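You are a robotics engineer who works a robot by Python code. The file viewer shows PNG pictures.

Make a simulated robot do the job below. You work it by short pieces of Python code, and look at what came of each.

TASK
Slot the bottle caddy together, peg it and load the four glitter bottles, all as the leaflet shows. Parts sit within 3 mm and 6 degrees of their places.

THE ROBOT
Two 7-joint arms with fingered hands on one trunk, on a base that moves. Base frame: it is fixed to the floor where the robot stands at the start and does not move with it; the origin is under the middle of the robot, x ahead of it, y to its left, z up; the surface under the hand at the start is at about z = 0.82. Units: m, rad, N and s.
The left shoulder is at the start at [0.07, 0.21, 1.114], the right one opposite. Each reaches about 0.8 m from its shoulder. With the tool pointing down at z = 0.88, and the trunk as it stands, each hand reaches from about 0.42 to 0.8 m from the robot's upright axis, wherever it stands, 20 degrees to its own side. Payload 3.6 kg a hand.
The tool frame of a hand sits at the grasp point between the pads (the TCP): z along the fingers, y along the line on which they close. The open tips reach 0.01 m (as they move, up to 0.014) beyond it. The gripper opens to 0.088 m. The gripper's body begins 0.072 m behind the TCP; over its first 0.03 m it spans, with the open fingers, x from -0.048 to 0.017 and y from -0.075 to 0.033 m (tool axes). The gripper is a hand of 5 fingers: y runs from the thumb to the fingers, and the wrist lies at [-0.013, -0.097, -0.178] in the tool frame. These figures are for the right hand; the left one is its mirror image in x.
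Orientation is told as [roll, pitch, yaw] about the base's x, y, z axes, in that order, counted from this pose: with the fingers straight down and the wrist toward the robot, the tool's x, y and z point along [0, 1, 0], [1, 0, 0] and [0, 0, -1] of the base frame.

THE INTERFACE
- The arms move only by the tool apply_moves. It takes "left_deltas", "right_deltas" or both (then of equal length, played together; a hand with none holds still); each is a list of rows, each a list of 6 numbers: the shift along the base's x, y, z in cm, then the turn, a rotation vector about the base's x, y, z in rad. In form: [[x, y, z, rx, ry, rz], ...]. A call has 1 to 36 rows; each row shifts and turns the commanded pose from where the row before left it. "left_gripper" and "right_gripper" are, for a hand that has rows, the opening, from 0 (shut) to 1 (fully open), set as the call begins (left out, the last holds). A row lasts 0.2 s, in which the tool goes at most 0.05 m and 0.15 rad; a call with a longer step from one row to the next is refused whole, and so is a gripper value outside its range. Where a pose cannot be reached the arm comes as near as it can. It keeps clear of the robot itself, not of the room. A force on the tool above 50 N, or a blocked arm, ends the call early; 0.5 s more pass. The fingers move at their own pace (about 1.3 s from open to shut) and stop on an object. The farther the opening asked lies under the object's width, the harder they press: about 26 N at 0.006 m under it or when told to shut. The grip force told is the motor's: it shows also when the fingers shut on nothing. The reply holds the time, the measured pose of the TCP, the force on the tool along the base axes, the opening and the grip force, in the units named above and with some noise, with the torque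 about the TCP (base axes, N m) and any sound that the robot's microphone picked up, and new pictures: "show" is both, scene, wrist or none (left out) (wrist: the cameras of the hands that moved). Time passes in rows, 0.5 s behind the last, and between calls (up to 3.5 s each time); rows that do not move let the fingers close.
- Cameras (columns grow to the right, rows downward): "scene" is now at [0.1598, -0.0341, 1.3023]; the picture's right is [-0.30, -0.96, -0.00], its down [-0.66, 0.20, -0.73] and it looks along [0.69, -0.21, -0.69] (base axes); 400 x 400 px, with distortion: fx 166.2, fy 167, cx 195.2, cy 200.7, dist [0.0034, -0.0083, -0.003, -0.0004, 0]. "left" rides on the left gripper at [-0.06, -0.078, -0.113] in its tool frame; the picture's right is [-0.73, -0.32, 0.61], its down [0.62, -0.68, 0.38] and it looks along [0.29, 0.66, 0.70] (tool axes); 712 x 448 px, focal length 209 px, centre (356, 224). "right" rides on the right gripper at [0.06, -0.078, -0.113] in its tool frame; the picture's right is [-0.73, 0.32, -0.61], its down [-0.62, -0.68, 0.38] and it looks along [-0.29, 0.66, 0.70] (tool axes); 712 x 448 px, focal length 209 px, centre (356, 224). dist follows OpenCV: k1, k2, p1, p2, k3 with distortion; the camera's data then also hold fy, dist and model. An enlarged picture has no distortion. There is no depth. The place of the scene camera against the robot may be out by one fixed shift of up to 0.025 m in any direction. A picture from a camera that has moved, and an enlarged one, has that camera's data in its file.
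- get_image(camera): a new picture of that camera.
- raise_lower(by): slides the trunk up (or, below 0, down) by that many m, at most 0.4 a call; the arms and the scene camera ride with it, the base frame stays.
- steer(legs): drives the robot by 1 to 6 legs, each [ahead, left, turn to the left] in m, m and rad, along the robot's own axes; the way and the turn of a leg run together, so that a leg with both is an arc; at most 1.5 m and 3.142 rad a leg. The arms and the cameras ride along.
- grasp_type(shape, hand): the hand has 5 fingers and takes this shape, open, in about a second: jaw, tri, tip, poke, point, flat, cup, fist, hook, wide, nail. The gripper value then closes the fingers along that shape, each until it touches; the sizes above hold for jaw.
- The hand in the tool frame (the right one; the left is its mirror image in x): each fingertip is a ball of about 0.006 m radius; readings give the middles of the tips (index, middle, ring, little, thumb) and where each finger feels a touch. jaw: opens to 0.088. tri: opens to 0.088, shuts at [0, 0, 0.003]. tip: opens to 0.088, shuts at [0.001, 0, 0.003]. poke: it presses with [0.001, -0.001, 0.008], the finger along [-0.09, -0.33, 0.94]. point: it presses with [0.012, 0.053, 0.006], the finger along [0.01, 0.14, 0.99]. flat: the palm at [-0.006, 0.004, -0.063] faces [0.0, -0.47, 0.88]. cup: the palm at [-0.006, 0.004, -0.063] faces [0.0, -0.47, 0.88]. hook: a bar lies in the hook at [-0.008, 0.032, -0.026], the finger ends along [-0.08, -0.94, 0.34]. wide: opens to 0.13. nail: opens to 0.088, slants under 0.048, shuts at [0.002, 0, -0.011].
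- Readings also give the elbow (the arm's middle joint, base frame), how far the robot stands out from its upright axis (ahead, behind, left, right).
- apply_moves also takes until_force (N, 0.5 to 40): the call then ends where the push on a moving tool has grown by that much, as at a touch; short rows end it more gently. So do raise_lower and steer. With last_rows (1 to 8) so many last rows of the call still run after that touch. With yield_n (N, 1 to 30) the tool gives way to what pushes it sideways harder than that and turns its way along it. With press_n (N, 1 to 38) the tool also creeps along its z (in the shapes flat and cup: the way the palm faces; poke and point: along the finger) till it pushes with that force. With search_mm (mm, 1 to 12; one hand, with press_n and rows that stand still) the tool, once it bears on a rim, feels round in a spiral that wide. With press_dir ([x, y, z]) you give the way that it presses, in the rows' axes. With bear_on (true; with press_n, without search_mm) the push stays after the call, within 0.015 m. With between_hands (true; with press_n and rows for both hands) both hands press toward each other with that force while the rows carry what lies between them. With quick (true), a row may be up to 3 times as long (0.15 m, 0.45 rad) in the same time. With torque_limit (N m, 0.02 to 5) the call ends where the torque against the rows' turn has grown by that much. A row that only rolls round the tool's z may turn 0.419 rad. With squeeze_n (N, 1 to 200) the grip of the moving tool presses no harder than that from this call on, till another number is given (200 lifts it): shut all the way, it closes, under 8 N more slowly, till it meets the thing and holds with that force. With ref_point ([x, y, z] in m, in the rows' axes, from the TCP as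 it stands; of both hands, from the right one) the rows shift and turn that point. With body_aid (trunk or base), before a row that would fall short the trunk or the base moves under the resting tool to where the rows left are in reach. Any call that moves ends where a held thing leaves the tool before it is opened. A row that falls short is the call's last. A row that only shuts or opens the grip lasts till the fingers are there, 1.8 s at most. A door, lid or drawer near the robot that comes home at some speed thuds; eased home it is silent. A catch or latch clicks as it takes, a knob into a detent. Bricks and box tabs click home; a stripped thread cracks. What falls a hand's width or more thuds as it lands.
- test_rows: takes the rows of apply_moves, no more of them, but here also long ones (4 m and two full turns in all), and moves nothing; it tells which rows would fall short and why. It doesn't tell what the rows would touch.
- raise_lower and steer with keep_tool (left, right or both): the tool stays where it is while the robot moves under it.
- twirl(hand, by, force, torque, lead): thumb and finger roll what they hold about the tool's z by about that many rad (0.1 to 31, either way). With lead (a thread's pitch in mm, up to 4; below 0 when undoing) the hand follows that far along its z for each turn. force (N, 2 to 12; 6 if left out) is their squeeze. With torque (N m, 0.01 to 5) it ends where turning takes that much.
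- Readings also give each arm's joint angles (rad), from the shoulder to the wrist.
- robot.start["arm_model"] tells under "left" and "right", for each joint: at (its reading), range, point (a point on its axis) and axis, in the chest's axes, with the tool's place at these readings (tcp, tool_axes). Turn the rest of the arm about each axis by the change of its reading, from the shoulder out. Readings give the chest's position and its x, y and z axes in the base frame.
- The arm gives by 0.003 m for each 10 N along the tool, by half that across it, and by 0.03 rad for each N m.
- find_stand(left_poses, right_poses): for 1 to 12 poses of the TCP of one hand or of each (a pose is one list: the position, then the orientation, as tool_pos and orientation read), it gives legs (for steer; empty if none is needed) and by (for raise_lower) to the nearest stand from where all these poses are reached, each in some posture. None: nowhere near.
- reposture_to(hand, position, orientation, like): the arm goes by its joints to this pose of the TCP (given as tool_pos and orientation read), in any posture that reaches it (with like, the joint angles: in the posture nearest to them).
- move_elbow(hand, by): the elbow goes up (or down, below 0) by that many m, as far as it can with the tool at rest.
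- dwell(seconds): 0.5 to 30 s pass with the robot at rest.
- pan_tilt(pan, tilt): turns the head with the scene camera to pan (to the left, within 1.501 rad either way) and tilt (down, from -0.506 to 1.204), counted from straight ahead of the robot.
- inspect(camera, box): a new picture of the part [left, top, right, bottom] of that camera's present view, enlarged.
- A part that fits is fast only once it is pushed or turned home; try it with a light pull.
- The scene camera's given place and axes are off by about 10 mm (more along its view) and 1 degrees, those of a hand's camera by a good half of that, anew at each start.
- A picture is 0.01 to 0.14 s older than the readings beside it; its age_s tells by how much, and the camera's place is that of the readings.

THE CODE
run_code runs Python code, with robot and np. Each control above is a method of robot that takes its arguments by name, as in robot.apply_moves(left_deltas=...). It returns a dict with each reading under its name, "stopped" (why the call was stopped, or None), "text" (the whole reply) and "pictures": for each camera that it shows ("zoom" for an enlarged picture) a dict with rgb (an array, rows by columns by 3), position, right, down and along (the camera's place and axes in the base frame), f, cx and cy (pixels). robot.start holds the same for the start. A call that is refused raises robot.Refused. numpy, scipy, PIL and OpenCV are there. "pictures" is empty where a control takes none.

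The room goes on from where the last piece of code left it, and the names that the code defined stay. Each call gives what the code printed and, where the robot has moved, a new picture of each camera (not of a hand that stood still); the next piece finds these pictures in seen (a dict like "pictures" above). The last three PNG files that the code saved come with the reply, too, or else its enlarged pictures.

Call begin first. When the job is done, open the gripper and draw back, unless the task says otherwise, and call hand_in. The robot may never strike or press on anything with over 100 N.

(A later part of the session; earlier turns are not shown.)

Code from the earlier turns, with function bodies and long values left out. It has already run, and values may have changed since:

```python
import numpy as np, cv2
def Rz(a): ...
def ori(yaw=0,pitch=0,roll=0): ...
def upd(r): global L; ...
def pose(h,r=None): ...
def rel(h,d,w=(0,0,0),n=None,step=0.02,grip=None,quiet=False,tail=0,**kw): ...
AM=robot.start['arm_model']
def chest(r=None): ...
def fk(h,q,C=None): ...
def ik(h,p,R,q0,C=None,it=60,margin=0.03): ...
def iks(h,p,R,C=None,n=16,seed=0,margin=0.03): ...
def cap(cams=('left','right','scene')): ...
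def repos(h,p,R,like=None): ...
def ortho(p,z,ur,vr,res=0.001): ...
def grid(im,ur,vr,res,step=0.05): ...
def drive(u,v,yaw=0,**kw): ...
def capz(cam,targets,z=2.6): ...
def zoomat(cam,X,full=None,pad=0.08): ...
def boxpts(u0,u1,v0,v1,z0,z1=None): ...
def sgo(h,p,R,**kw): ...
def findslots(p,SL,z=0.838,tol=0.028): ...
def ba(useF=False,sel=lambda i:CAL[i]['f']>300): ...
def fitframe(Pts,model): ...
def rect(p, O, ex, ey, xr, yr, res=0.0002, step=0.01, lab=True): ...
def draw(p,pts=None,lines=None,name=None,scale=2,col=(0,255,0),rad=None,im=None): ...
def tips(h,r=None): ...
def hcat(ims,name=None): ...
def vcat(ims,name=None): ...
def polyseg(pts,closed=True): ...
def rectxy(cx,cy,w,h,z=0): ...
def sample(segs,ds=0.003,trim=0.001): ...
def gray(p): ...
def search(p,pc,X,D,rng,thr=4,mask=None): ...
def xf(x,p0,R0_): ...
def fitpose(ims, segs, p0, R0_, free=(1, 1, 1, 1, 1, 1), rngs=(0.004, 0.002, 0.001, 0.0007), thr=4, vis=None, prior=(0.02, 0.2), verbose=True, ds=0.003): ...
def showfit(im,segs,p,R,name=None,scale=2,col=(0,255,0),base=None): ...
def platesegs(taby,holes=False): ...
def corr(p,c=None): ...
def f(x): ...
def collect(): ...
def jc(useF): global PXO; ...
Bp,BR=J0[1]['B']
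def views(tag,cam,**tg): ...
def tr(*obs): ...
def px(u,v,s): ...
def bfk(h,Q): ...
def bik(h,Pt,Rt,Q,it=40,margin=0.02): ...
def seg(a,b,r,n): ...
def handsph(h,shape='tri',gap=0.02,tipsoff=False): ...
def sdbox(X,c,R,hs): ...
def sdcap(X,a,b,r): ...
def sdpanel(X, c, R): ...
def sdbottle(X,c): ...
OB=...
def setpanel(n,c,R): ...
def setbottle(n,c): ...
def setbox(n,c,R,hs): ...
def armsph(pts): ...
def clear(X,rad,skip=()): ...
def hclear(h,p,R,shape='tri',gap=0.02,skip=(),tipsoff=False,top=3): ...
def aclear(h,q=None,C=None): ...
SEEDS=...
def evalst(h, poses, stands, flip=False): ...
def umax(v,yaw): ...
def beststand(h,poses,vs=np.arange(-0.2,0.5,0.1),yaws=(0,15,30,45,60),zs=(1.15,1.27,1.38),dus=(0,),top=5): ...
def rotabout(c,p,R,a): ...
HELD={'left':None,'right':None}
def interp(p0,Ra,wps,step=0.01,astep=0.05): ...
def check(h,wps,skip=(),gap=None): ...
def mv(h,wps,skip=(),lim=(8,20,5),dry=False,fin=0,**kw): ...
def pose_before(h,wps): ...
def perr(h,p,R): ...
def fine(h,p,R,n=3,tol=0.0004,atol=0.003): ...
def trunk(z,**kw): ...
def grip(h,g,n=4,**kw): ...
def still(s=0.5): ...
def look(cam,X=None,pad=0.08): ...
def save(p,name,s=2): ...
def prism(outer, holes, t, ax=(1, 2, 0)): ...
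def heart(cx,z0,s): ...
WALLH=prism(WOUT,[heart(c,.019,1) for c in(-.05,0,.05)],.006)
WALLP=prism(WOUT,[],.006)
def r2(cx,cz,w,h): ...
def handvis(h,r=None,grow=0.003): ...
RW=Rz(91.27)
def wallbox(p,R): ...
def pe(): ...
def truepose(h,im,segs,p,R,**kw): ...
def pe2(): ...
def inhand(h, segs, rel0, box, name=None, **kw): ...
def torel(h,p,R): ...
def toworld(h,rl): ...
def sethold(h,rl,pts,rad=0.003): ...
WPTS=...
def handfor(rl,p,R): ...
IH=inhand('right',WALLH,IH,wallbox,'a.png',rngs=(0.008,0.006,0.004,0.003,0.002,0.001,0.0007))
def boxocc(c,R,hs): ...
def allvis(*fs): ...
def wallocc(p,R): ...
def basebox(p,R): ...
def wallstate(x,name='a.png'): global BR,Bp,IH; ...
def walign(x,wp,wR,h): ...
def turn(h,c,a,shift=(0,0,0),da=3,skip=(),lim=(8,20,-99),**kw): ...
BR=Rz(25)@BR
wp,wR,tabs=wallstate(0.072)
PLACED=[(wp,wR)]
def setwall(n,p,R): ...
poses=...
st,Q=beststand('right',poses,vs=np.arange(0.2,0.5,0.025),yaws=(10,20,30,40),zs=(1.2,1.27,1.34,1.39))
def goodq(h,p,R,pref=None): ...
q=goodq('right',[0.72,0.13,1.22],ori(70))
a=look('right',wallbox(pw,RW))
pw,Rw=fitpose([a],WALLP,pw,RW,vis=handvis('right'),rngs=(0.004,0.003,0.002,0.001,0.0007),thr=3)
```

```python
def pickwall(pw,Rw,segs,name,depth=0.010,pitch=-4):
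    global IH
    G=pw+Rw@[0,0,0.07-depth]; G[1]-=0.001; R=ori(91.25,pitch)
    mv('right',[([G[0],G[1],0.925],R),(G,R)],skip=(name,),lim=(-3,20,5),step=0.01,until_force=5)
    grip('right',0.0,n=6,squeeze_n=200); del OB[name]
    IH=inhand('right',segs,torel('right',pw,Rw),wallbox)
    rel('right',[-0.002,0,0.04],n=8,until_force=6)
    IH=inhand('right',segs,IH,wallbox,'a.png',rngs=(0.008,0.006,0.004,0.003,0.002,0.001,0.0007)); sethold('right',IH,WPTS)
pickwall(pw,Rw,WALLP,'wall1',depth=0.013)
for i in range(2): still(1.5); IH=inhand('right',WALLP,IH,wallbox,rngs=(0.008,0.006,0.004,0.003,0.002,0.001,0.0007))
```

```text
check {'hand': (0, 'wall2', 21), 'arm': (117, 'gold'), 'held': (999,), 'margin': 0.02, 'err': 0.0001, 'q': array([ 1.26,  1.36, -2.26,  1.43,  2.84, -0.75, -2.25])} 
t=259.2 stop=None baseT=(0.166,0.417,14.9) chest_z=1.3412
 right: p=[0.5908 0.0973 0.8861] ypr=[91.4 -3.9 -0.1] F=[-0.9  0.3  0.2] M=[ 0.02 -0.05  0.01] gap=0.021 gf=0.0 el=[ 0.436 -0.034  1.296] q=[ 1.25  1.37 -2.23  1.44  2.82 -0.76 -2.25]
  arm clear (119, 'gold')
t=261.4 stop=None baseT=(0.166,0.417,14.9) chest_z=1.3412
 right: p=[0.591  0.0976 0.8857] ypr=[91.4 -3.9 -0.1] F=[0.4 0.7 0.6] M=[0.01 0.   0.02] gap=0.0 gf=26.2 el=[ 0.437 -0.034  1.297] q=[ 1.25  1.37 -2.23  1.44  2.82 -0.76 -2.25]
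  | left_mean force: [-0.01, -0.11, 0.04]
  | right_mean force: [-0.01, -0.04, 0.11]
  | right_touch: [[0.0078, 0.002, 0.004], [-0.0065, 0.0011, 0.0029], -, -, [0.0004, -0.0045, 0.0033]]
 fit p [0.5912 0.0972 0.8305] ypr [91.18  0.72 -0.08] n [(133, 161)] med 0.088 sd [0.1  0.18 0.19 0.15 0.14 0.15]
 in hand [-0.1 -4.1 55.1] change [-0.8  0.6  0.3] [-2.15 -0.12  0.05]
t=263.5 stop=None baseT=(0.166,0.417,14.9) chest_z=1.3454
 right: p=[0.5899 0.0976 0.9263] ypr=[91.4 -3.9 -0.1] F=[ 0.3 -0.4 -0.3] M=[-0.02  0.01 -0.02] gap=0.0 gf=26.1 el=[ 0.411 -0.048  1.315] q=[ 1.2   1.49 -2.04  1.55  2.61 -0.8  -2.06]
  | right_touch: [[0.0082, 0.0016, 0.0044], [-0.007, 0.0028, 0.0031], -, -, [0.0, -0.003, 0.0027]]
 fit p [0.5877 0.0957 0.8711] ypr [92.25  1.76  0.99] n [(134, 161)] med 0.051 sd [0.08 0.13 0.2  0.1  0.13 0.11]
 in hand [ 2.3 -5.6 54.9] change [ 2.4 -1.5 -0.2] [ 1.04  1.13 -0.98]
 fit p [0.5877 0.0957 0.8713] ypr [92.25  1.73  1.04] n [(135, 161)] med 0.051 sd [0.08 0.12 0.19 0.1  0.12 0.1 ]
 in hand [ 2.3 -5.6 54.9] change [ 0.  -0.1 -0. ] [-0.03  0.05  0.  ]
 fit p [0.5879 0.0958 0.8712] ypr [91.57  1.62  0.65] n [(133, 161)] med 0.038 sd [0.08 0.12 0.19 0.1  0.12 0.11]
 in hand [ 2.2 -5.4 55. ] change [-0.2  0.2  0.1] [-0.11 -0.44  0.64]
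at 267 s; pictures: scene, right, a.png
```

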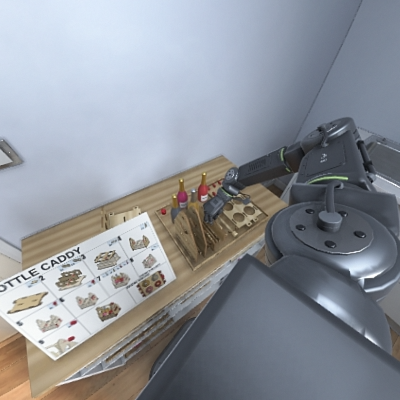

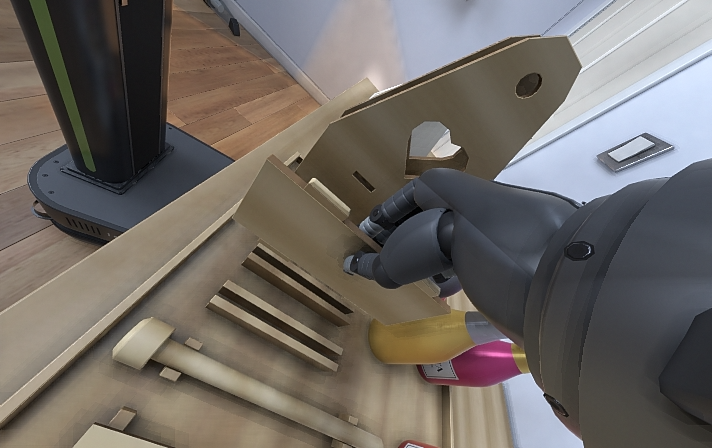

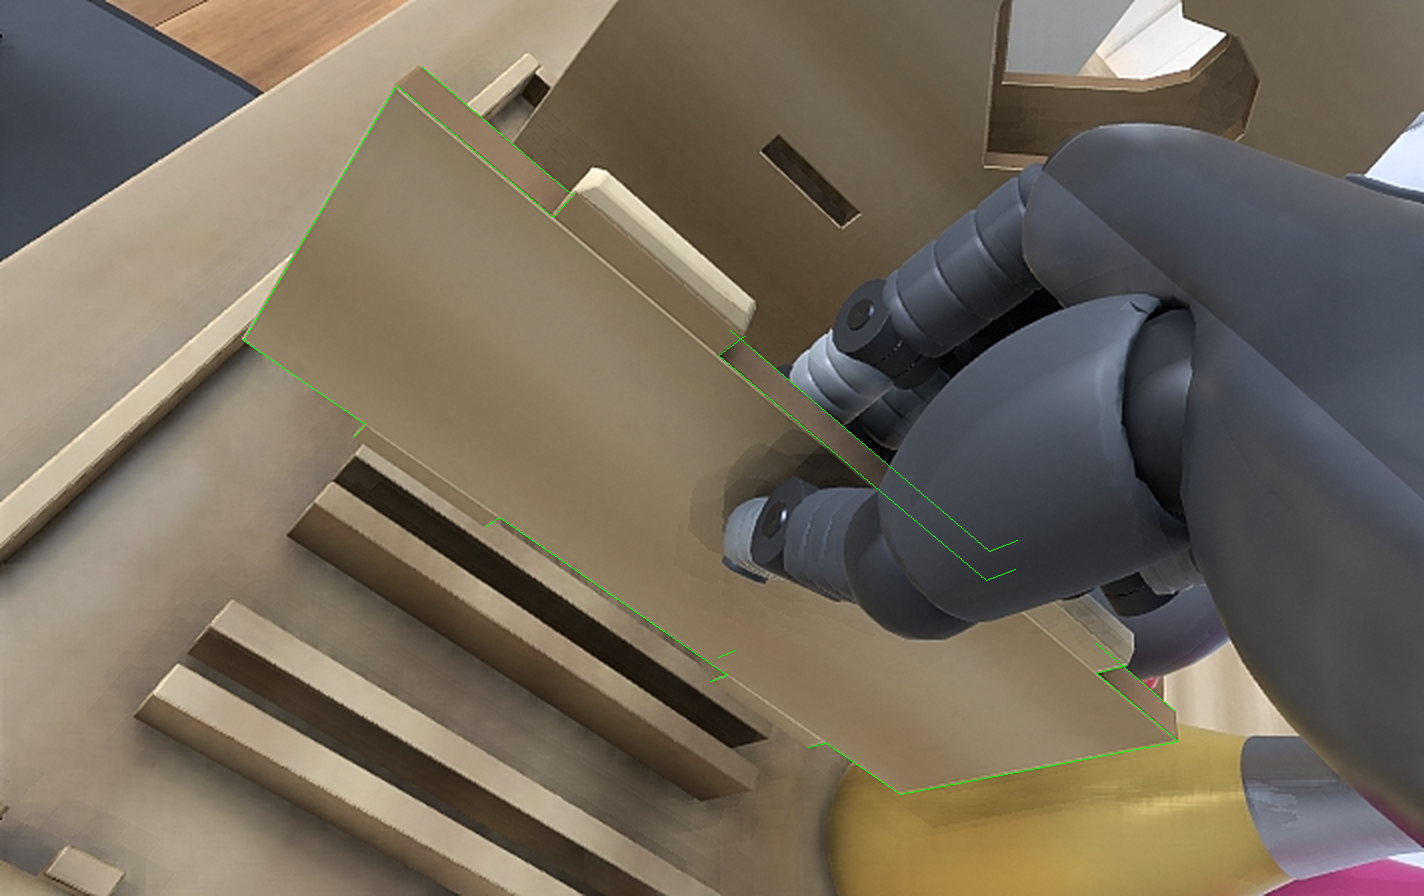

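```python
def carrywall(x,segs):
    global IH
    hp,hR=handfor(IH,Bp+BR@[x,0,0.1],BR); p,_=pose('right')
    mv('right',[([p[0]-0.005,p[1]-0.008,1.0],None),([0.60,p[1]-0.01,1.11],ori(85,-4)),([0.79,0.15,1.11],ori(76,-4)),([hp[0],hp[1],1.11],hR),(hp,hR)],step=0.02,astep=0.06,lim=(5,20,5))
    IH=inhand('right',segs,IH,wallbox,rngs=(0.008,0.006,0.004,0.003,0.002,0.001,0.0007)); sethold('right',IH,WPTS)
    mv('right',handfor(IH,Bp+BR@[x,0,0.016],BR),step=0.015)
    return wallstate(x)
HEART=False
wp,wR,tabs=carrywall(0,WALLP)
```

```text
check {'hand': (32, 'wall2', 29), 'arm': (102, 'endB'), 'held': (16, 'gold'), 'margin': 0.26, 'err': 0.0002, 'q': array([ 1.27,  0.64, -1.65,  1.04,  2.15, -0.7 , -1.04])} 
t=275.7 stop=None baseT=(0.166,0.417,14.9) chest_z=1.3432
 right: p=[0.8225 0.4129 0.9935] ypr=[76.1 -5.4 -0.6] F=[ 0.6 -0.2  0.5] M=[ 0.   -0.03  0.01] gap=0.0 gf=26.5 el=[0.571 0.148 1.264] q=[ 1.24  0.64 -1.6   1.05  2.09 -0.71 -1.01]
  | right_touch: [[0.008, 0.0014, 0.0036], [-0.0065, 0.0007, 0.003], -, -, [0.0005, -0.0039, 0.0028]]
  arm clear (97, 'endB')
 fit p [0.8205 0.412  0.9369] ypr [75.04  0.21  1.15] n [(130, 161)] med 0.043 sd [0.07 0.1  0.17 0.11 0.09 0.1 ]
 in hand [ 2.4 -6.7 56.2] change [ 0.2 -1.3  1.2] [0.08 0.91 1.22]
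check {'hand': (37, 'W+', 27), 'arm': (44, 'endB'), 'held': (31, 'table'), 'margin': 0.69, 'err': 0.0002, 'q': array([ 1.07,  0.49, -1.5 ,  0.76,  2.17, -0.71, -1.31])} 
t=277.6 stop=None baseT=(0.166,0.417,14.9) chest_z=1.3432
 right: p=[0.819  0.415  0.9122] ypr=[77.6 -5.8 -1.8] F=[ 0.   0.  -0.4] M=[0.   0.02 0.01] gap=0.0 gf=25.7 el=[0.555 0.186 1.206] q=[ 1.05  0.48 -1.46  0.75  2.14 -0.73 -1.31]
  | right_touch: [[0.0077, 0.0021, 0.0043], [-0.0073, 0.0015, 0.0028], -, -, [0.0013, -0.0035, 0.0027]]
  arm clear (41, 'endB')
 fit p [0.8174 0.4141 0.855 ] ypr [76.47 -0.2   0.19] n [(132, 161)] med 0.075 sd [0.07 0.11 0.16 0.11 0.1  0.09]
 fit p [0.819  0.4113 0.8401] ypr [76.47  0.    0.  ] n [(165, 442)] med 0.026 sd [0.05 0.03 0.1  0.03]
 in hand [ 3.1 -7.1 56.8] tab tips in the slots frame mm [[2.4, 2.2, 6.7], [2.4, 2.2, 7.0]] tilt [ 0.2 -0.2  0. ]
at 278 s; pictures: scene, right, a.png
```

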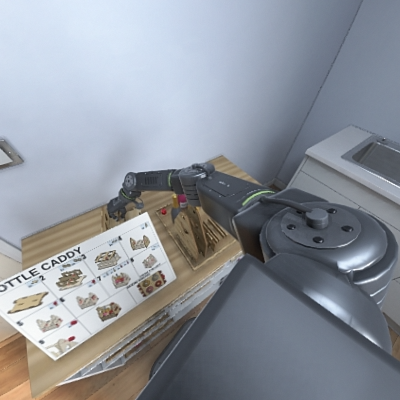

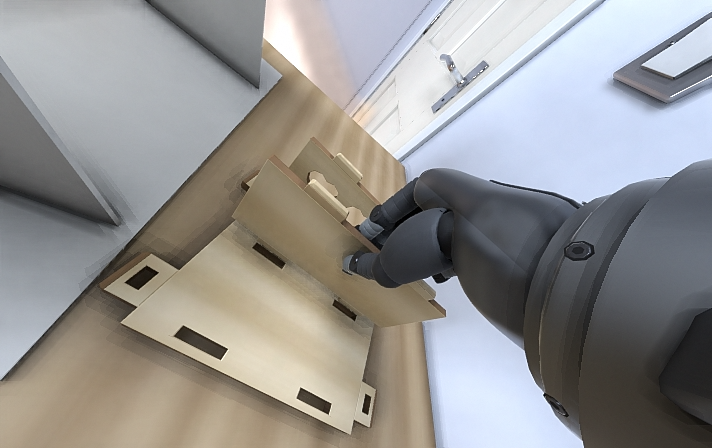

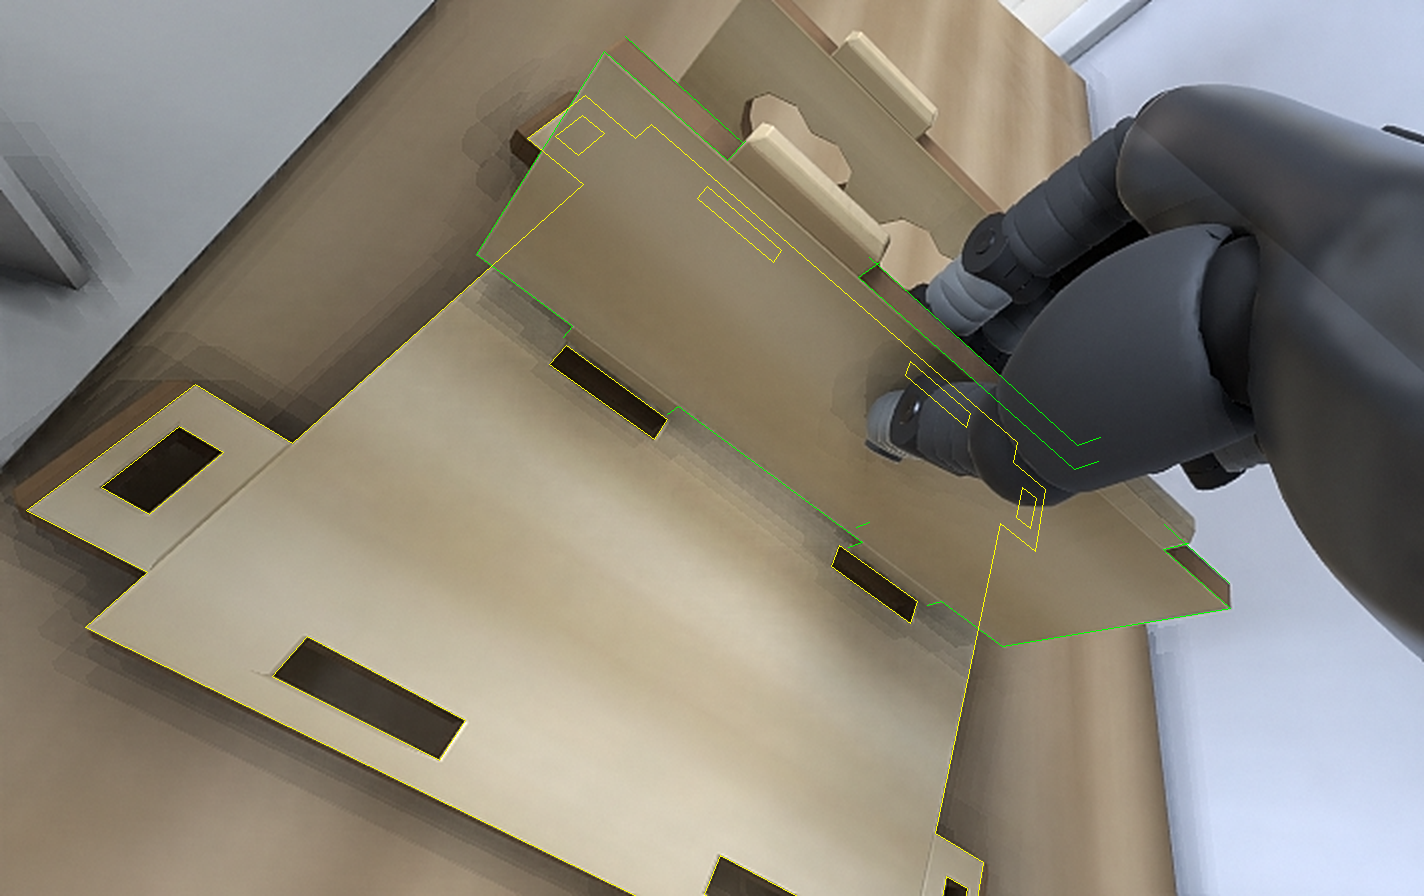

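```python
def insertwall(x):
    global wp,wR,tabs
    for i in range(5):
        r=walign(x,wp,wR,0.002); wp,wR,tabs=wallstate(x)
        if np.abs(tabs[:,:2]).max()<0.9e-3: break
    else: print('not aligned'); return
    d=BR@np.array([-tabs[:,0].mean()*0.5,-tabs[:,1].mean()*0.5,-(tabs[:,2].mean()+0.011)])
    rel('right',d,n=10,until_force=3)
    wp,wR,tabs=wallstate(x)
insertwall(0)
```

```text
fit p [0.8201 0.4104 0.8494] ypr [77.27  0.16 -0.14] n [(136, 161)] med 0.054 sd [0.07 0.1  0.16 0.1  0.1  0.1 ]
 fit p [0.82   0.4117 0.839 ] ypr [76.41  0.    0.  ] n [(138, 442)] med 0.017 sd [0.05 0.04 0.1  0.03]
 in hand [ 1.9 -6.6 57. ] tab tips in the slots frame mm [[-0.5, -0.5, 2.6], [-1.9, -0.5, 2.3]] tilt [-0.1  0.2  0.9]
 fit p [0.8202 0.4112 0.8491] ypr [76.66  0.04  0.35] n [(136, 161)] med 0.062 sd [0.07 0.11 0.18 0.12 0.1  0.1 ]
 fit p [0.8202 0.4123 0.8386] ypr [76.31  0.    0.  ] n [(137, 442)] med 0.019 sd [0.05 0.04 0.11 0.03]
 in hand [ 1.9 -6.  57.1] tab tips in the slots frame mm [[-0.8, -0.2, 2.3], [-1.3, -0.2, 2.8]] tilt [0.3 0.  0.4]
 fit p [0.8189 0.4115 0.8498] ypr [76.33  0.14 -0.1 ] n [(134, 161)] med 0.06 sd [0.07 0.1  0.17 0.11 0.1  0.1 ]
 fit p [0.8194 0.4113 0.8399] ypr [76.44  0.    0.  ] n [(133, 442)] med 0.023 sd [0.05 0.04 0.11 0.03]
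 in hand [ 3.7 -7.  56.8] tab tips in the slots frame mm [[-0.0, 0.4, 2.0], [0.1, 0.4, 1.9]] tilt [-0.1  0.1 -0.1]
t=283.5 stop=stopped in row 10 (right hand): the force on the tool changed by as much as was asked; the commanded pose now lies on the row's line, as far along as the tool got baseT=(0.166,0.417,14.9) chest_z=1.3434
 right: p=[0.8206 0.4127 0.895 ] ypr=[76.6 -5.4 -2. ] F=[-0.2 -0.1 -0.1] M=[-0.02  0.01  0.01] gap=0.0 gf=25.5 el=[0.559 0.193 1.199] q=[ 1.04  0.46 -1.49  0.69  2.19 -0.7  -1.35]
  | right_touch: [[0.007, 0.0018, 0.0032], [-0.007, 0.0022, 0.0031], -, -, [0.0018, -0.0041, 0.0031]]
  | stopped in row 10 (right hand): the force on the tool changed by as much as was asked; the commanded pose now lies on the row's line, as far along as the tool got
 fit p [0.8206 0.4122 0.8383] ypr [76.51  0.59 -0.01] n [(126, 161)] med 0.037 sd [0.07 0.09 0.17 0.11 0.09 0.1 ]
 fit p [0.821  0.4117 0.8385] ypr [76.46  0.    0.  ] n [(157, 442)] med 0.036 sd [0.05 0.04 0.11 0.03]
 in hand [ 1.9 -5.8 56.4] tab tips in the slots frame mm [[0.4, 0.4, -8.2], [0.3, 0.4, -8.2]] tilt [-0.   0.6  0.1]
at 284 s; pictures: scene, right, a.png
```

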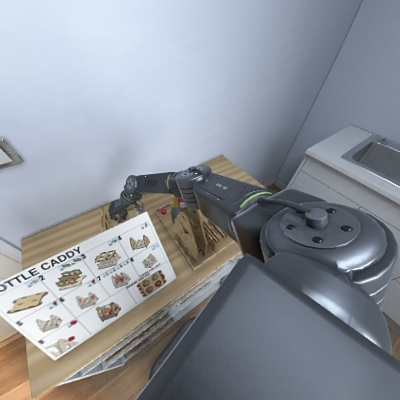

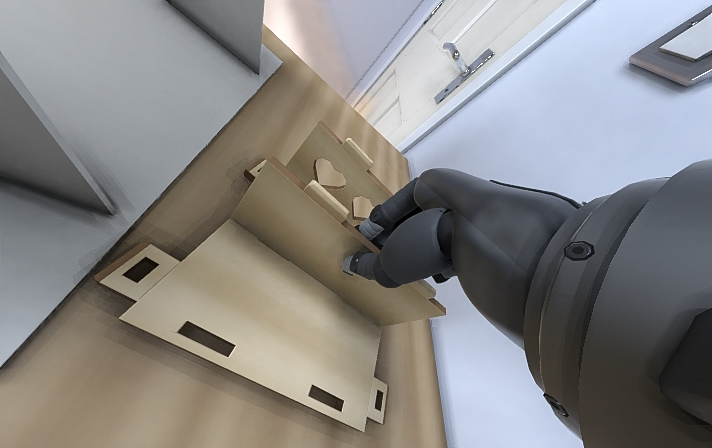

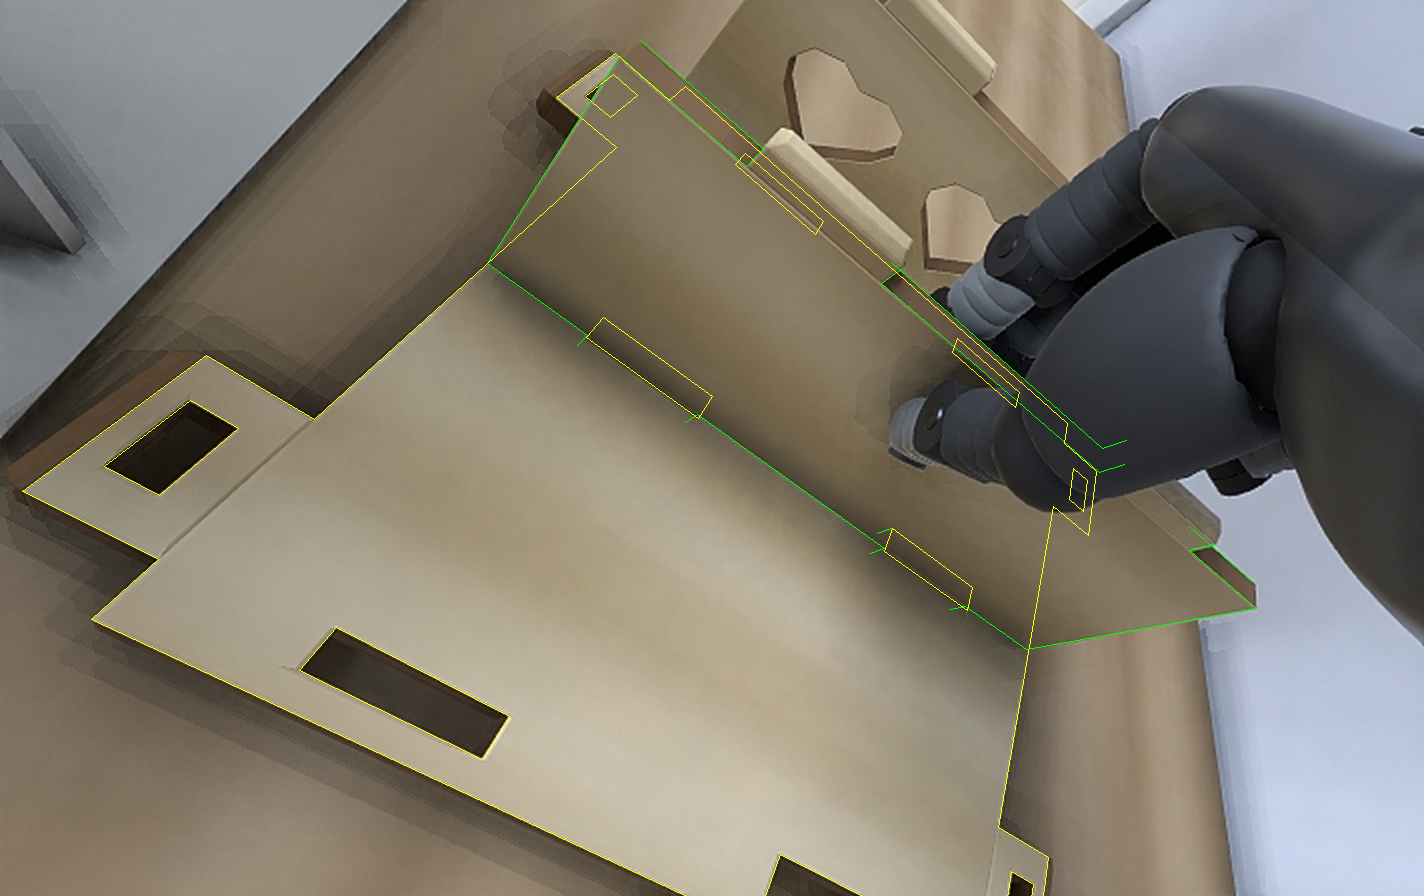

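```python
grip('right',0.25,n=6,quiet=True); HELD['right']=None
wp,wR,tabs=wallstate(0); PLACED.append((wp,wR)); setwall('W0',wp,wR)
p,R=pose('right')
mv('right',[(p+[0,0,0.05],None),([0.81,0.39,1.08],ori(76,-5)),([0.78,0.15,1.08],ori(80,-5)),([0.60,0.11,1.08],ori(91,-8)),([0.59,0.125,1.0],ori(91.27,-8)),([0.59,0.133,0.945],ori(91.27,-8))],skip=('W0',),grip=0.22)
pw=np.array([0.59,0.1385,0.831]); a=look('right',wallbox(pw,RW))
pw,Rw=fitpose([a],WALLH,pw,RW,vis=handvis('right'),rngs=(0.005,0.003,0.002,0.001,0.0007),thr=3); showfit(a,WALLH,pw,Rw,'a.png');
```

```text
fit p [0.8206 0.4124 0.8384] ypr [76.53  0.11  0.01] n [(125, 161)] med 0.029 sd [0.07 0.1  0.18 0.11 0.09 0.1 ]
 fit p [0.821  0.4119 0.8385] ypr [76.47  0.    0.  ] n [(156, 442)] med 0.034 sd [0.05 0.04 0.11 0.03]
 in hand [ 1.7 -5.5 56. ] tab tips in the slots frame mm [[0.4, 0.4, -8.2], [0.3, 0.4, -8.1]] tilt [0.  0.1 0.1]
check {'hand': (13, 'endA', 21), 'arm': (40, 'endB'), 'held': (999,), 'margin': 0.27, 'err': 0.0002, 'q': array([ 1.07,  1.52, -1.84,  1.65,  2.59, -0.8 , -1.98])} 
t=292.9 stop=None baseT=(0.166,0.417,14.9) chest_z=1.34
 right: p=[0.5918 0.1316 0.9464] ypr=[91.2 -8.4 -0.2] F=[ 0.9 -0.9  0.3] M=[-0.02 -0.03  0.  ] gap=0.0187 gf=0.0 el=[ 0.4   -0.056  1.313] q=[ 0.98  1.52 -1.74  1.65  2.58 -0.8  -1.98]
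  arm clear (129, 'endA')
 fit p [0.5905 0.1386 0.83  ] ypr [91.46  2.62  0.16] n [(231, 251)] med 0.067 sd [0.08 0.1  0.19 0.08 0.13 0.08]
at 293 s; pictures: scene, right, a.png
```

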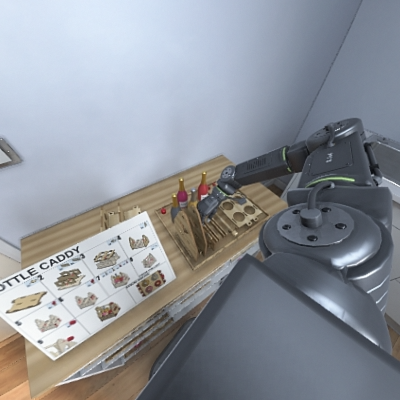

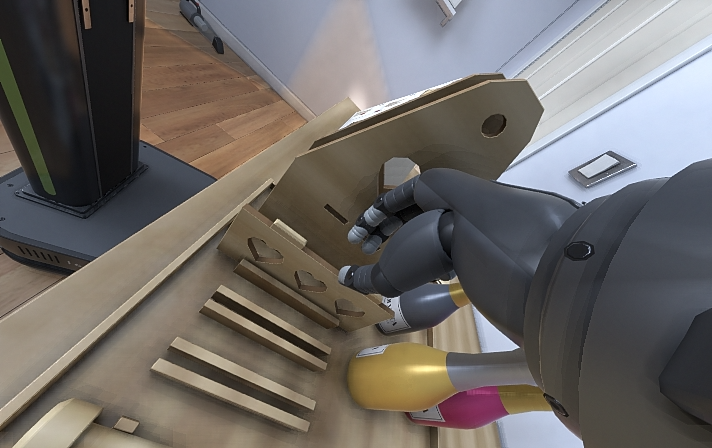

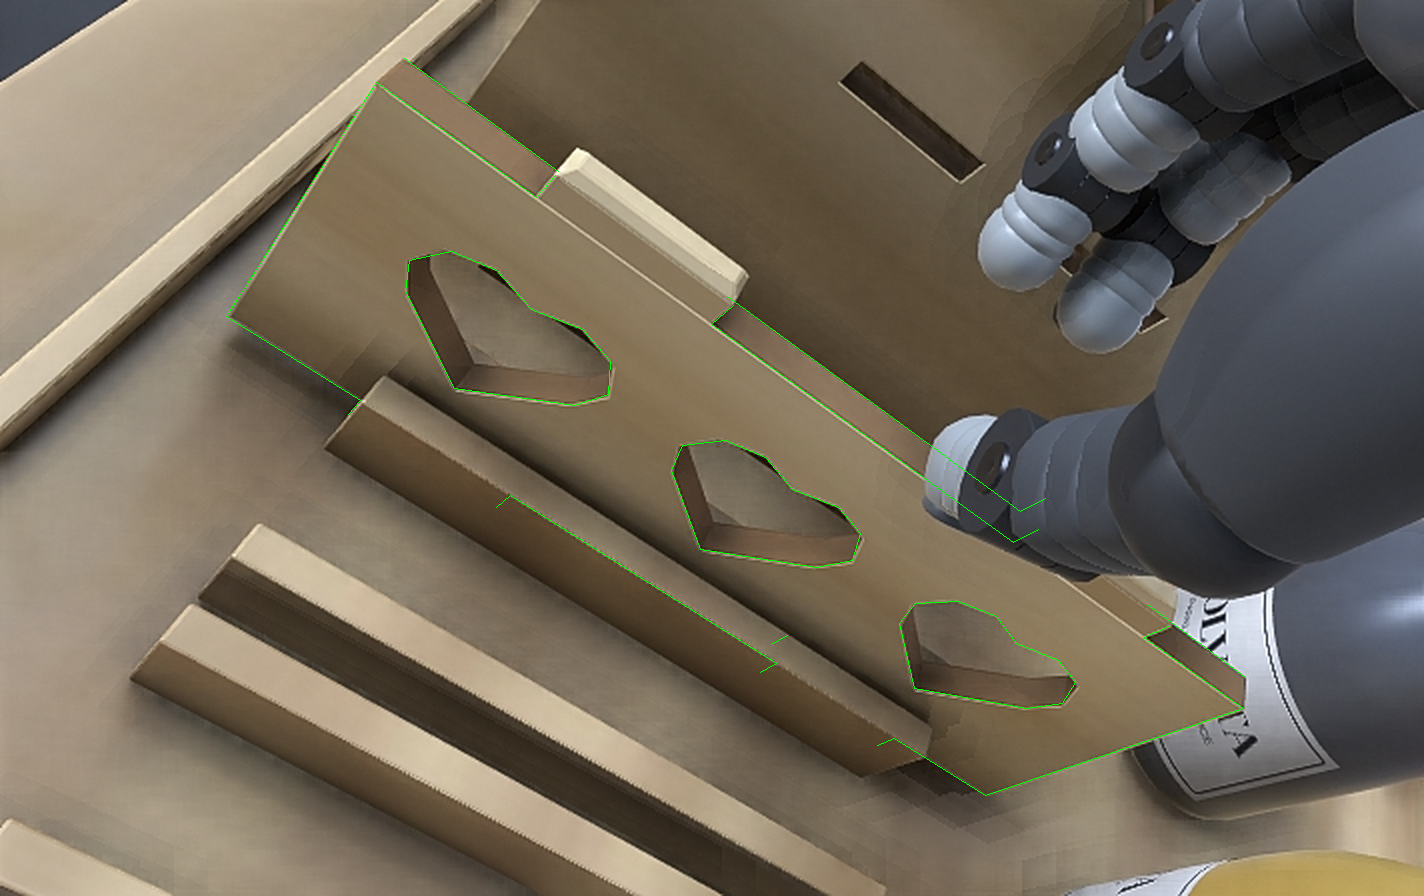

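```python
HEART=True
pickwall(pw,Rw,WALLH,'wall2',depth=0.007,pitch=-7)
wp,wR,tabs=carrywall(-0.072,WALLH)
```

```text
check {'hand': (5, 'endA', 21), 'arm': (97, 'gold'), 'held': (999,), 'margin': 0.2, 'err': 0.0001, 'q': array([ 0.89,  1.39, -1.77,  1.53,  2.66, -0.73, -2.08])} 
t=295.6 stop=None baseT=(0.166,0.417,14.9) chest_z=1.3425
 right: p=[0.5899 0.1417 0.8936] ypr=[91.1 -7.3  0.1] F=[-0.1  0.6  0. ] M=[-0.02  0.01  0.04] gap=0.0181 gf=0.1 el=[ 0.426 -0.034  1.285] q=[ 0.92  1.38 -1.81  1.52  2.69 -0.72 -2.11]
  arm clear (96, 'gold')
t=297.4 stop=None baseT=(0.166,0.417,14.9) chest_z=1.3436
 right: p=[0.591  0.1409 0.8927] ypr=[91.1 -7.2  0.1] F=[ 1.6 -2.9 -0.9] M=[-0.07  0.   -0.04] gap=0.0002 gf=26.2 el=[ 0.426 -0.034  1.285] q=[ 0.92  1.38 -1.81  1.52  2.69 -0.72 -2.11]
  | left_mean force: [0.08, 0.16, 0.16]
  | right_mean force: [-0.58, -1.22, 0.05]
  | right_touch: [[0.0077, 0.0029, 0.0024], [-0.0068, 0.0034, 0.0029], -, -, [0.0005, -0.0031, 0.0035]]
 fit p [0.5904 0.1376 0.8309] ypr [91.25  3.48  0.15] n [(204, 251)] med 0.169 sd [0.13 0.14 0.22 0.18 0.12 0.09]
 in hand [  0.6 -11.   60.9] change [ 0.1 -0.9 -1.1] [ 0.86 -0.04  0.2 ]
t=299.5 stop=None baseT=(0.166,0.417,14.9) chest_z=1.3428
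 right: p=[0.5872 0.1416 0.9328] ypr=[91.1 -7.2 -0.1] F=[-0.1  0.9 -0.3] M=[-0.02  0.04  0.02] gap=0.0002 gf=26.1 el=[ 0.411 -0.05   1.308] q=[ 0.98  1.48 -1.78  1.65  2.57 -0.74 -1.97]
  | right_touch: [[0.0084, 0.003, 0.0035], [-0.0064, 0.0037, 0.0029], -, -, [-0.0004, -0.0033, 0.0024]]
 fit p [0.588  0.1408 0.8705] ypr [91.82  1.76  0.1 ] n [(199, 251)] med 0.122 sd [0.07 0.11 0.16 0.14 0.1  0.09]
 in hand [-0.8 -8.6 61.7] change [-1.4  2.4  0.8] [-1.72  0.15 -0.57]
check {'hand': (5, 'endA', 21), 'arm': (86, 'endA'), 'held': (26, 'gold'), 'margin': 0.23, 'err': 0.0002, 'q': array([ 1.11,  0.85, -1.41,  1.2 ,  2.09, -0.77, -1.11])} 
t=307.7 stop=None baseT=(0.166,0.417,14.9) chest_z=1.3424
 right: p=[0.8037 0.3422 1.0011] ypr=[75.7 -8.6  0.1] F=[0.2 0.4 0.2] M=[-0.03 -0.03  0.02] gap=0.0002 gf=25.8 el=[0.541 0.08  1.255] q=[ 1.15  0.86 -1.47  1.21  2.13 -0.75 -1.12]
  | right_touch: [[0.0078, 0.0027, 0.0028], [-0.0081, 0.0029, 0.0029], -, -, [-0.0008, -0.0034, 0.0031]]
  arm clear (90, 'endA')
 fit p [0.8055 0.3479 0.9374] ypr [76.37 -4.8  -0.1 ] n [(198, 251)] med 0.069 sd [0.1  0.1  0.16 0.1  0.11 0.09]
 in hand [-0.4 -3.6 63.9] change [0.4 5.1 2.3] [-5.18 -0.24  0.09]
check {'hand': (40, 'W0', 21), 'arm': (44, 'endA'), 'held': (30, 'table'), 'margin': 0.66, 'err': 0.0002, 'q': array([ 1.05,  0.71, -1.48,  0.97,  2.13, -0.74, -1.24])} 
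t=309.5 stop=None baseT=(0.166,0.417,14.9) chest_z=1.3451
 right: p=[0.8036 0.3412 0.9186] ypr=[75.8 -3.8  0. ] F=[-0.6 -0.7 -0.1] M=[-0.01  0.01  0.01] gap=0.0002 gf=25.7 el=[0.547 0.119 1.218] q=[ 1.04  0.7  -1.47  0.96  2.13 -0.74 -1.26]
  | right_touch: [[0.0064, 0.0039, 0.0022], [-0.0085, 0.003, 0.0031], -, -, [-0.0005, -0.0027, 0.0035]]
  arm clear (44, 'endA')
 fit p [0.8042 0.3405 0.8564] ypr [76.65 -0.09  0.12] n [(205, 251)] med 0.061 sd [0.12 0.09 0.18 0.09 0.12 0.08]
 fit p [0.8198 0.4111 0.8388] ypr [76.39  0.    0.  ] n [(114, 442)] med 0.025 sd [0.09 0.11 0.22 0.04]
 in hand [-0.7 -4.7 62. ] tab tips in the slots frame mm [[-0.1, -1.4, 9.5], [-0.5, -1.4, 9.7]] tilt [ 0.1 -0.1  0.3]
at 309 s; pictures: scene, right, a.png
```

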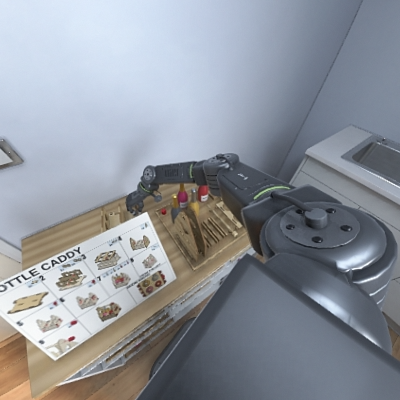

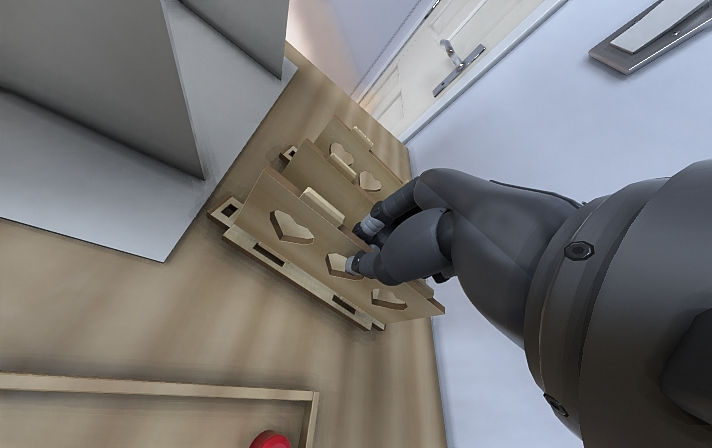

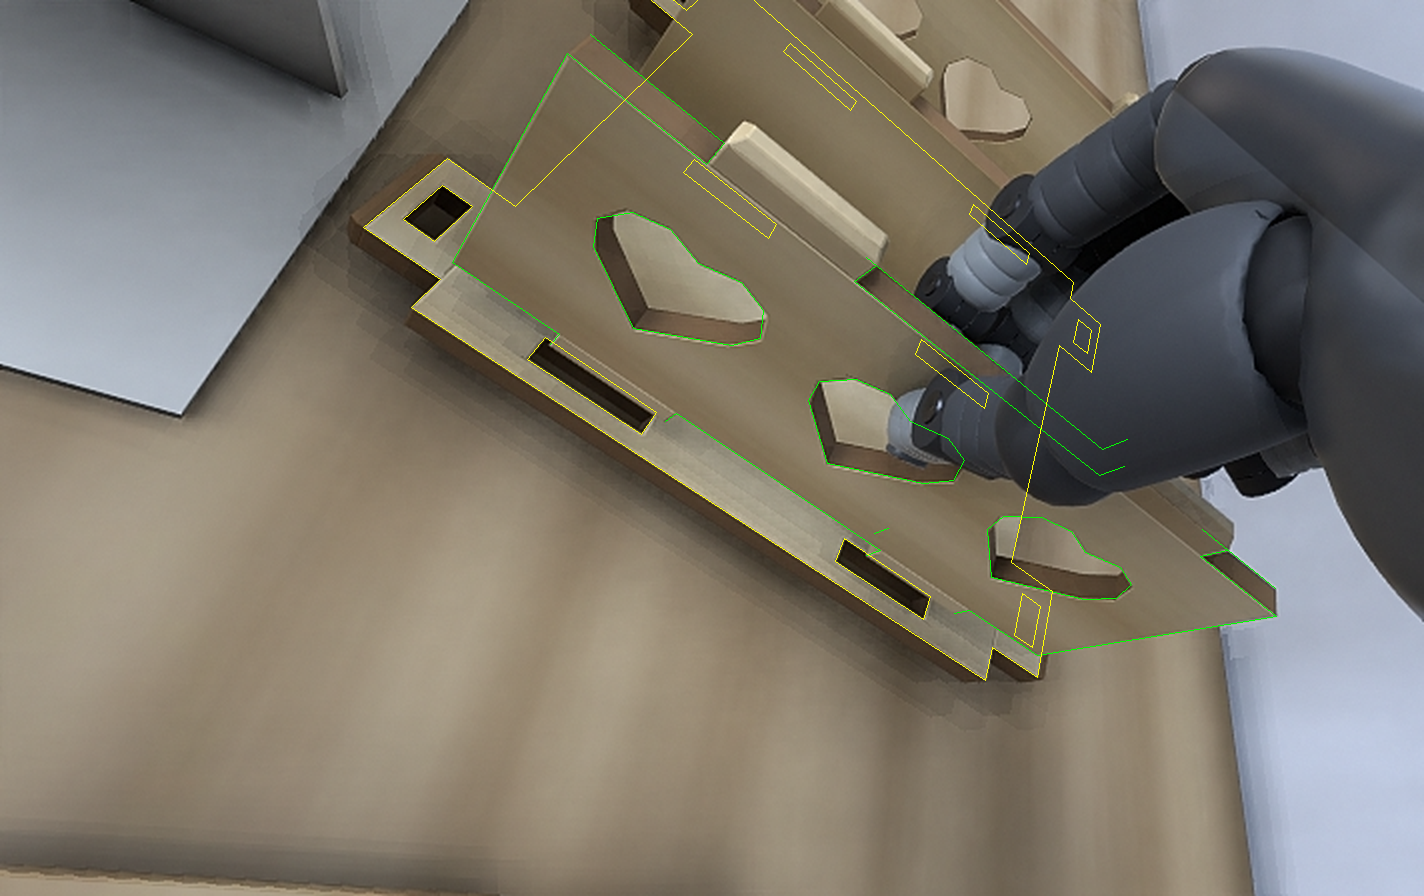

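```python
insertwall(-0.072)
```

```text
fit p [0.803  0.3412 0.8498] ypr [76.8  -0.06  0.06] n [(193, 251)] med 0.068 sd [0.11 0.09 0.17 0.1  0.12 0.08]
 fit p [0.8204 0.4115 0.8395] ypr [76.52  0.    0.  ] n [(82, 442)] med 0.019 sd [0.11 0.14 0.26 0.04]
 in hand [-1.4 -3.  62.8] tab tips in the slots frame mm [[-0.2, 0.5, 2.2], [-0.7, 0.5, 2.3]] tilt [ 0.1 -0.1  0.3]
t=313.0 stop=stopped in row 10 (right hand): the force on the tool changed by as much as was asked; the commanded pose now lies on the row's line, as far along as the tool got baseT=(0.166,0.417,14.9) chest_z=1.345
 right: p=[0.8028 0.3414 0.9007] ypr=[75.8 -3.7 -0.1] F=[-0.1 -0.1  1.4] M=[ 0.01 -0.02 -0.02] gap=0.0002 gf=25.7 el=[0.545 0.132 1.208] q=[ 1.    0.66 -1.44  0.89  2.14 -0.74 -1.31]
  | right_touch: [[0.0069, 0.0024, 0.0029], [-0.0068, 0.0021, 0.0029], -, -, [-0.001, -0.0044, 0.0029]]
  | stopped in row 10 (right hand): the force on the tool changed by as much as was asked; the commanded pose now lies on the row's line, as far along as the tool got
 fit p [0.8022 0.3412 0.8386] ypr [76.72 -0.3  -0.05] n [(198, 251)] med 0.056 sd [0.09 0.08 0.15 0.09 0.1  0.07]
 fit p [0.8193 0.411  0.8388] ypr [76.47  0.    0.  ] n [(92, 442)] med 0.021 sd [0.1  0.14 0.26 0.04]
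 in hand [ 0.6 -4.4 62. ] tab tips in the slots frame mm [[0.4, 0.3, -8.1], [-0.0, 0.3, -8.2]] tilt [-0.1 -0.3  0.2]
at 313 s; pictures: scene, right, a.png
```

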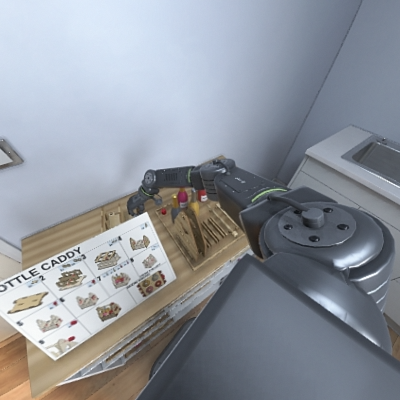

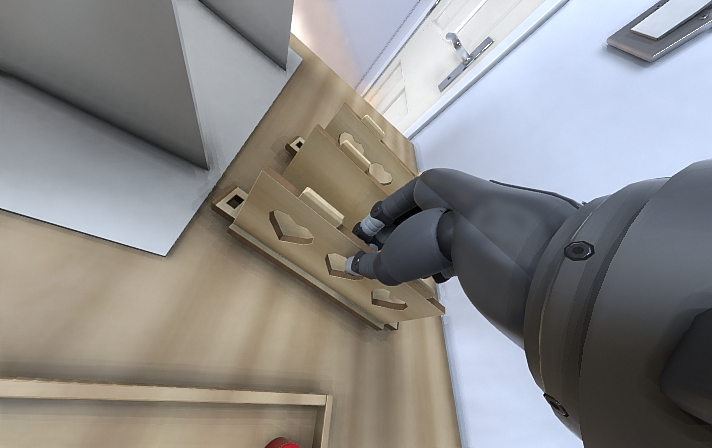

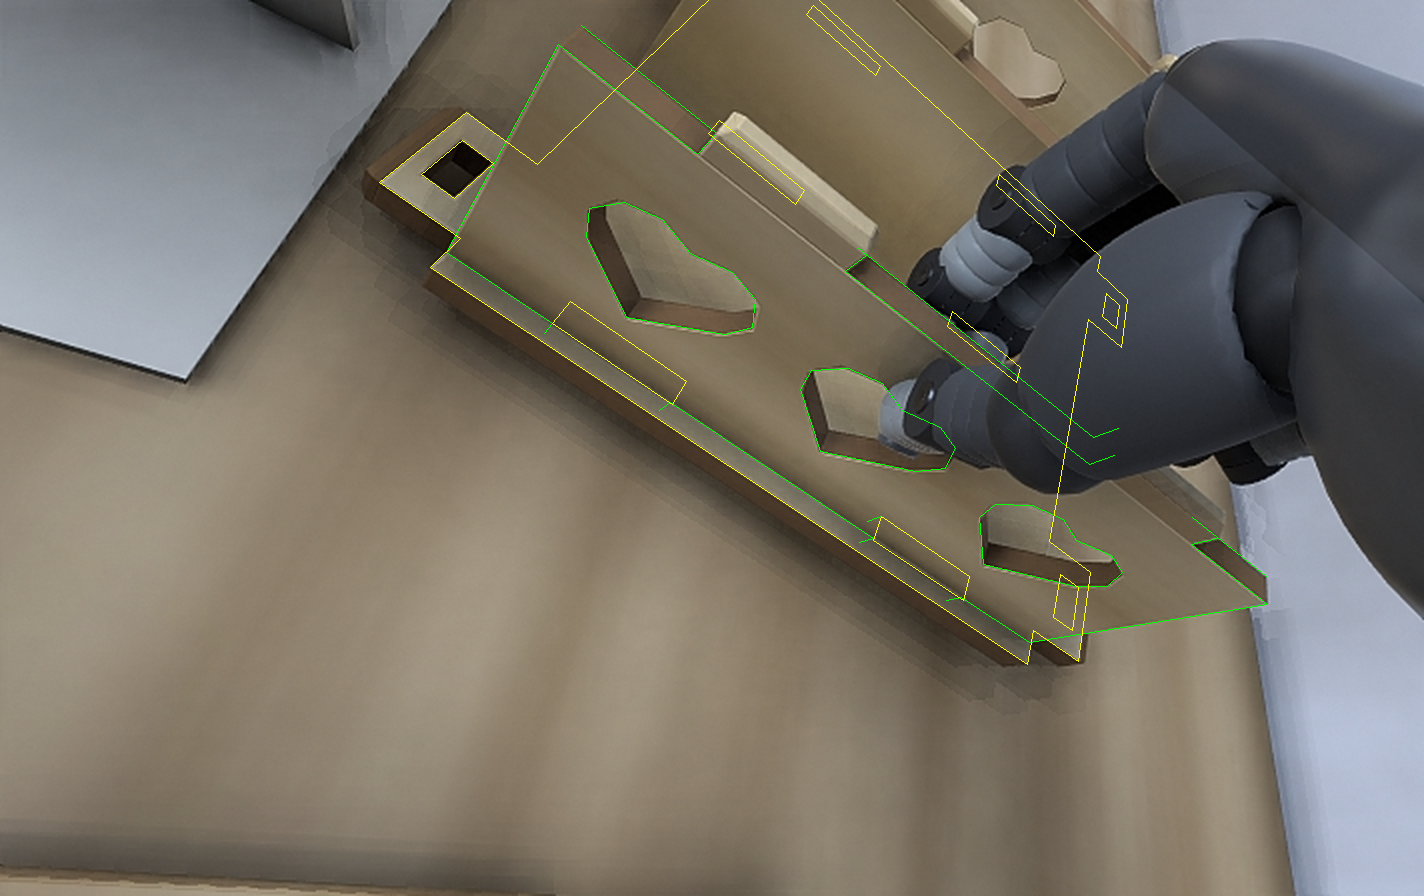

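```python
HELD['right']=None
for phi in(28,43,55):
    print(phi,hclear('right',[0.82,0.411,0.916],ori(phi),gap=0.052,skip=('W+','W0')))
    beststand('right',[([0.82,0.411,0.916],ori(phi)),([0.82,0.411,1.1],ori(phi))],vs=np.arange(0.2,0.55,0.05),yaws=(10,20,30,40),zs=(1.27,1.34,1.39),top=2)
print('pick'); beststand('right',[([0.616,-0.1015,0.839],ori(43)),([0.616,-0.1015,1.1],ori(43))],vs=np.arange(-0.1,0.5,0.05),yaws=(0,10,20,30),zs=(1.2,1.27,1.34),top=3)
print('both'); beststand('right',[([0.616,-0.1015,0.839],ori(43)),([0.616,-0.1015,1.08],ori(43)),([0.82,0.411,0.916],ori(43)),([0.82,0.411,1.08],ori(43))],vs=np.arange(0.1,0.5,0.05),yaws=(0,10,20,30),zs=(1.2,1.27,1.34),top=3);
```

```text
28 [(39, 'leaf', 2), (52, 'strut', 3), (87, 'table', 40)]
(np.float64(0.15), 0.3, 40, 1.39) margin [0.39 0.54] clear [ 38. 171.] score 38.0
(np.float64(0.15), 0.3, 40, 1.34) margin [0.37 0.51] clear [ 38. 171.] score 37.0
43 [(46, 'leaf', 3), (51, 'strut', 3), (87, 'table', 40)]
(np.float64(0.151), 0.25, 40, 1.27) margin [0.6  0.51] clear [ 51. 163.] score 50.0
(np.float64(0.152), 0.2, 40, 1.27) margin [0.59 0.52] clear [ 51. 172.] score 50.0
55 [(50, 'leaf', 3), (55, 'strut', 3), (87, 'table', 40)]
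(np.float64(0.151), 0.25, 40, 1.27) margin [0.75 0.51] clear [ 51. 160.] score 50.0
(np.float64(0.165), 0.35, 20, 1.27) margin [0.74 0.57] clear [ 51. 155.] score 50.0
pick
(np.float64(0.2), 0.35, 0, 1.34) margin [0.52 0.47] clear [141. 330.] score 47.0
(np.float64(0.199), 0.4, 0, 1.34) margin [0.48 0.47] clear [141. 329.] score 47.0
(np.float64(0.2), 0.35, 0, 1.27) margin [0.54 0.38] clear [141. 299.] score 38.0
both
(np.float64(0.2), 0.35, 0, 1.27) margin [0.54 0.44 0.38 0.61] clear [141. 299.  39. 155.] score 38.0
(np.float64(0.199), 0.4, 0, 1.34) margin [0.48 0.51 0.41 0.53] clear [141. 329.  37. 150.] score 37.0
(np.float64(0.2), 0.35, 0, 1.34) margin [0.52 0.49 0.36 0.53] clear [141. 330.  36. 150.] score 36.0
at 313 s; pictures: none, as the robot has not moved
```

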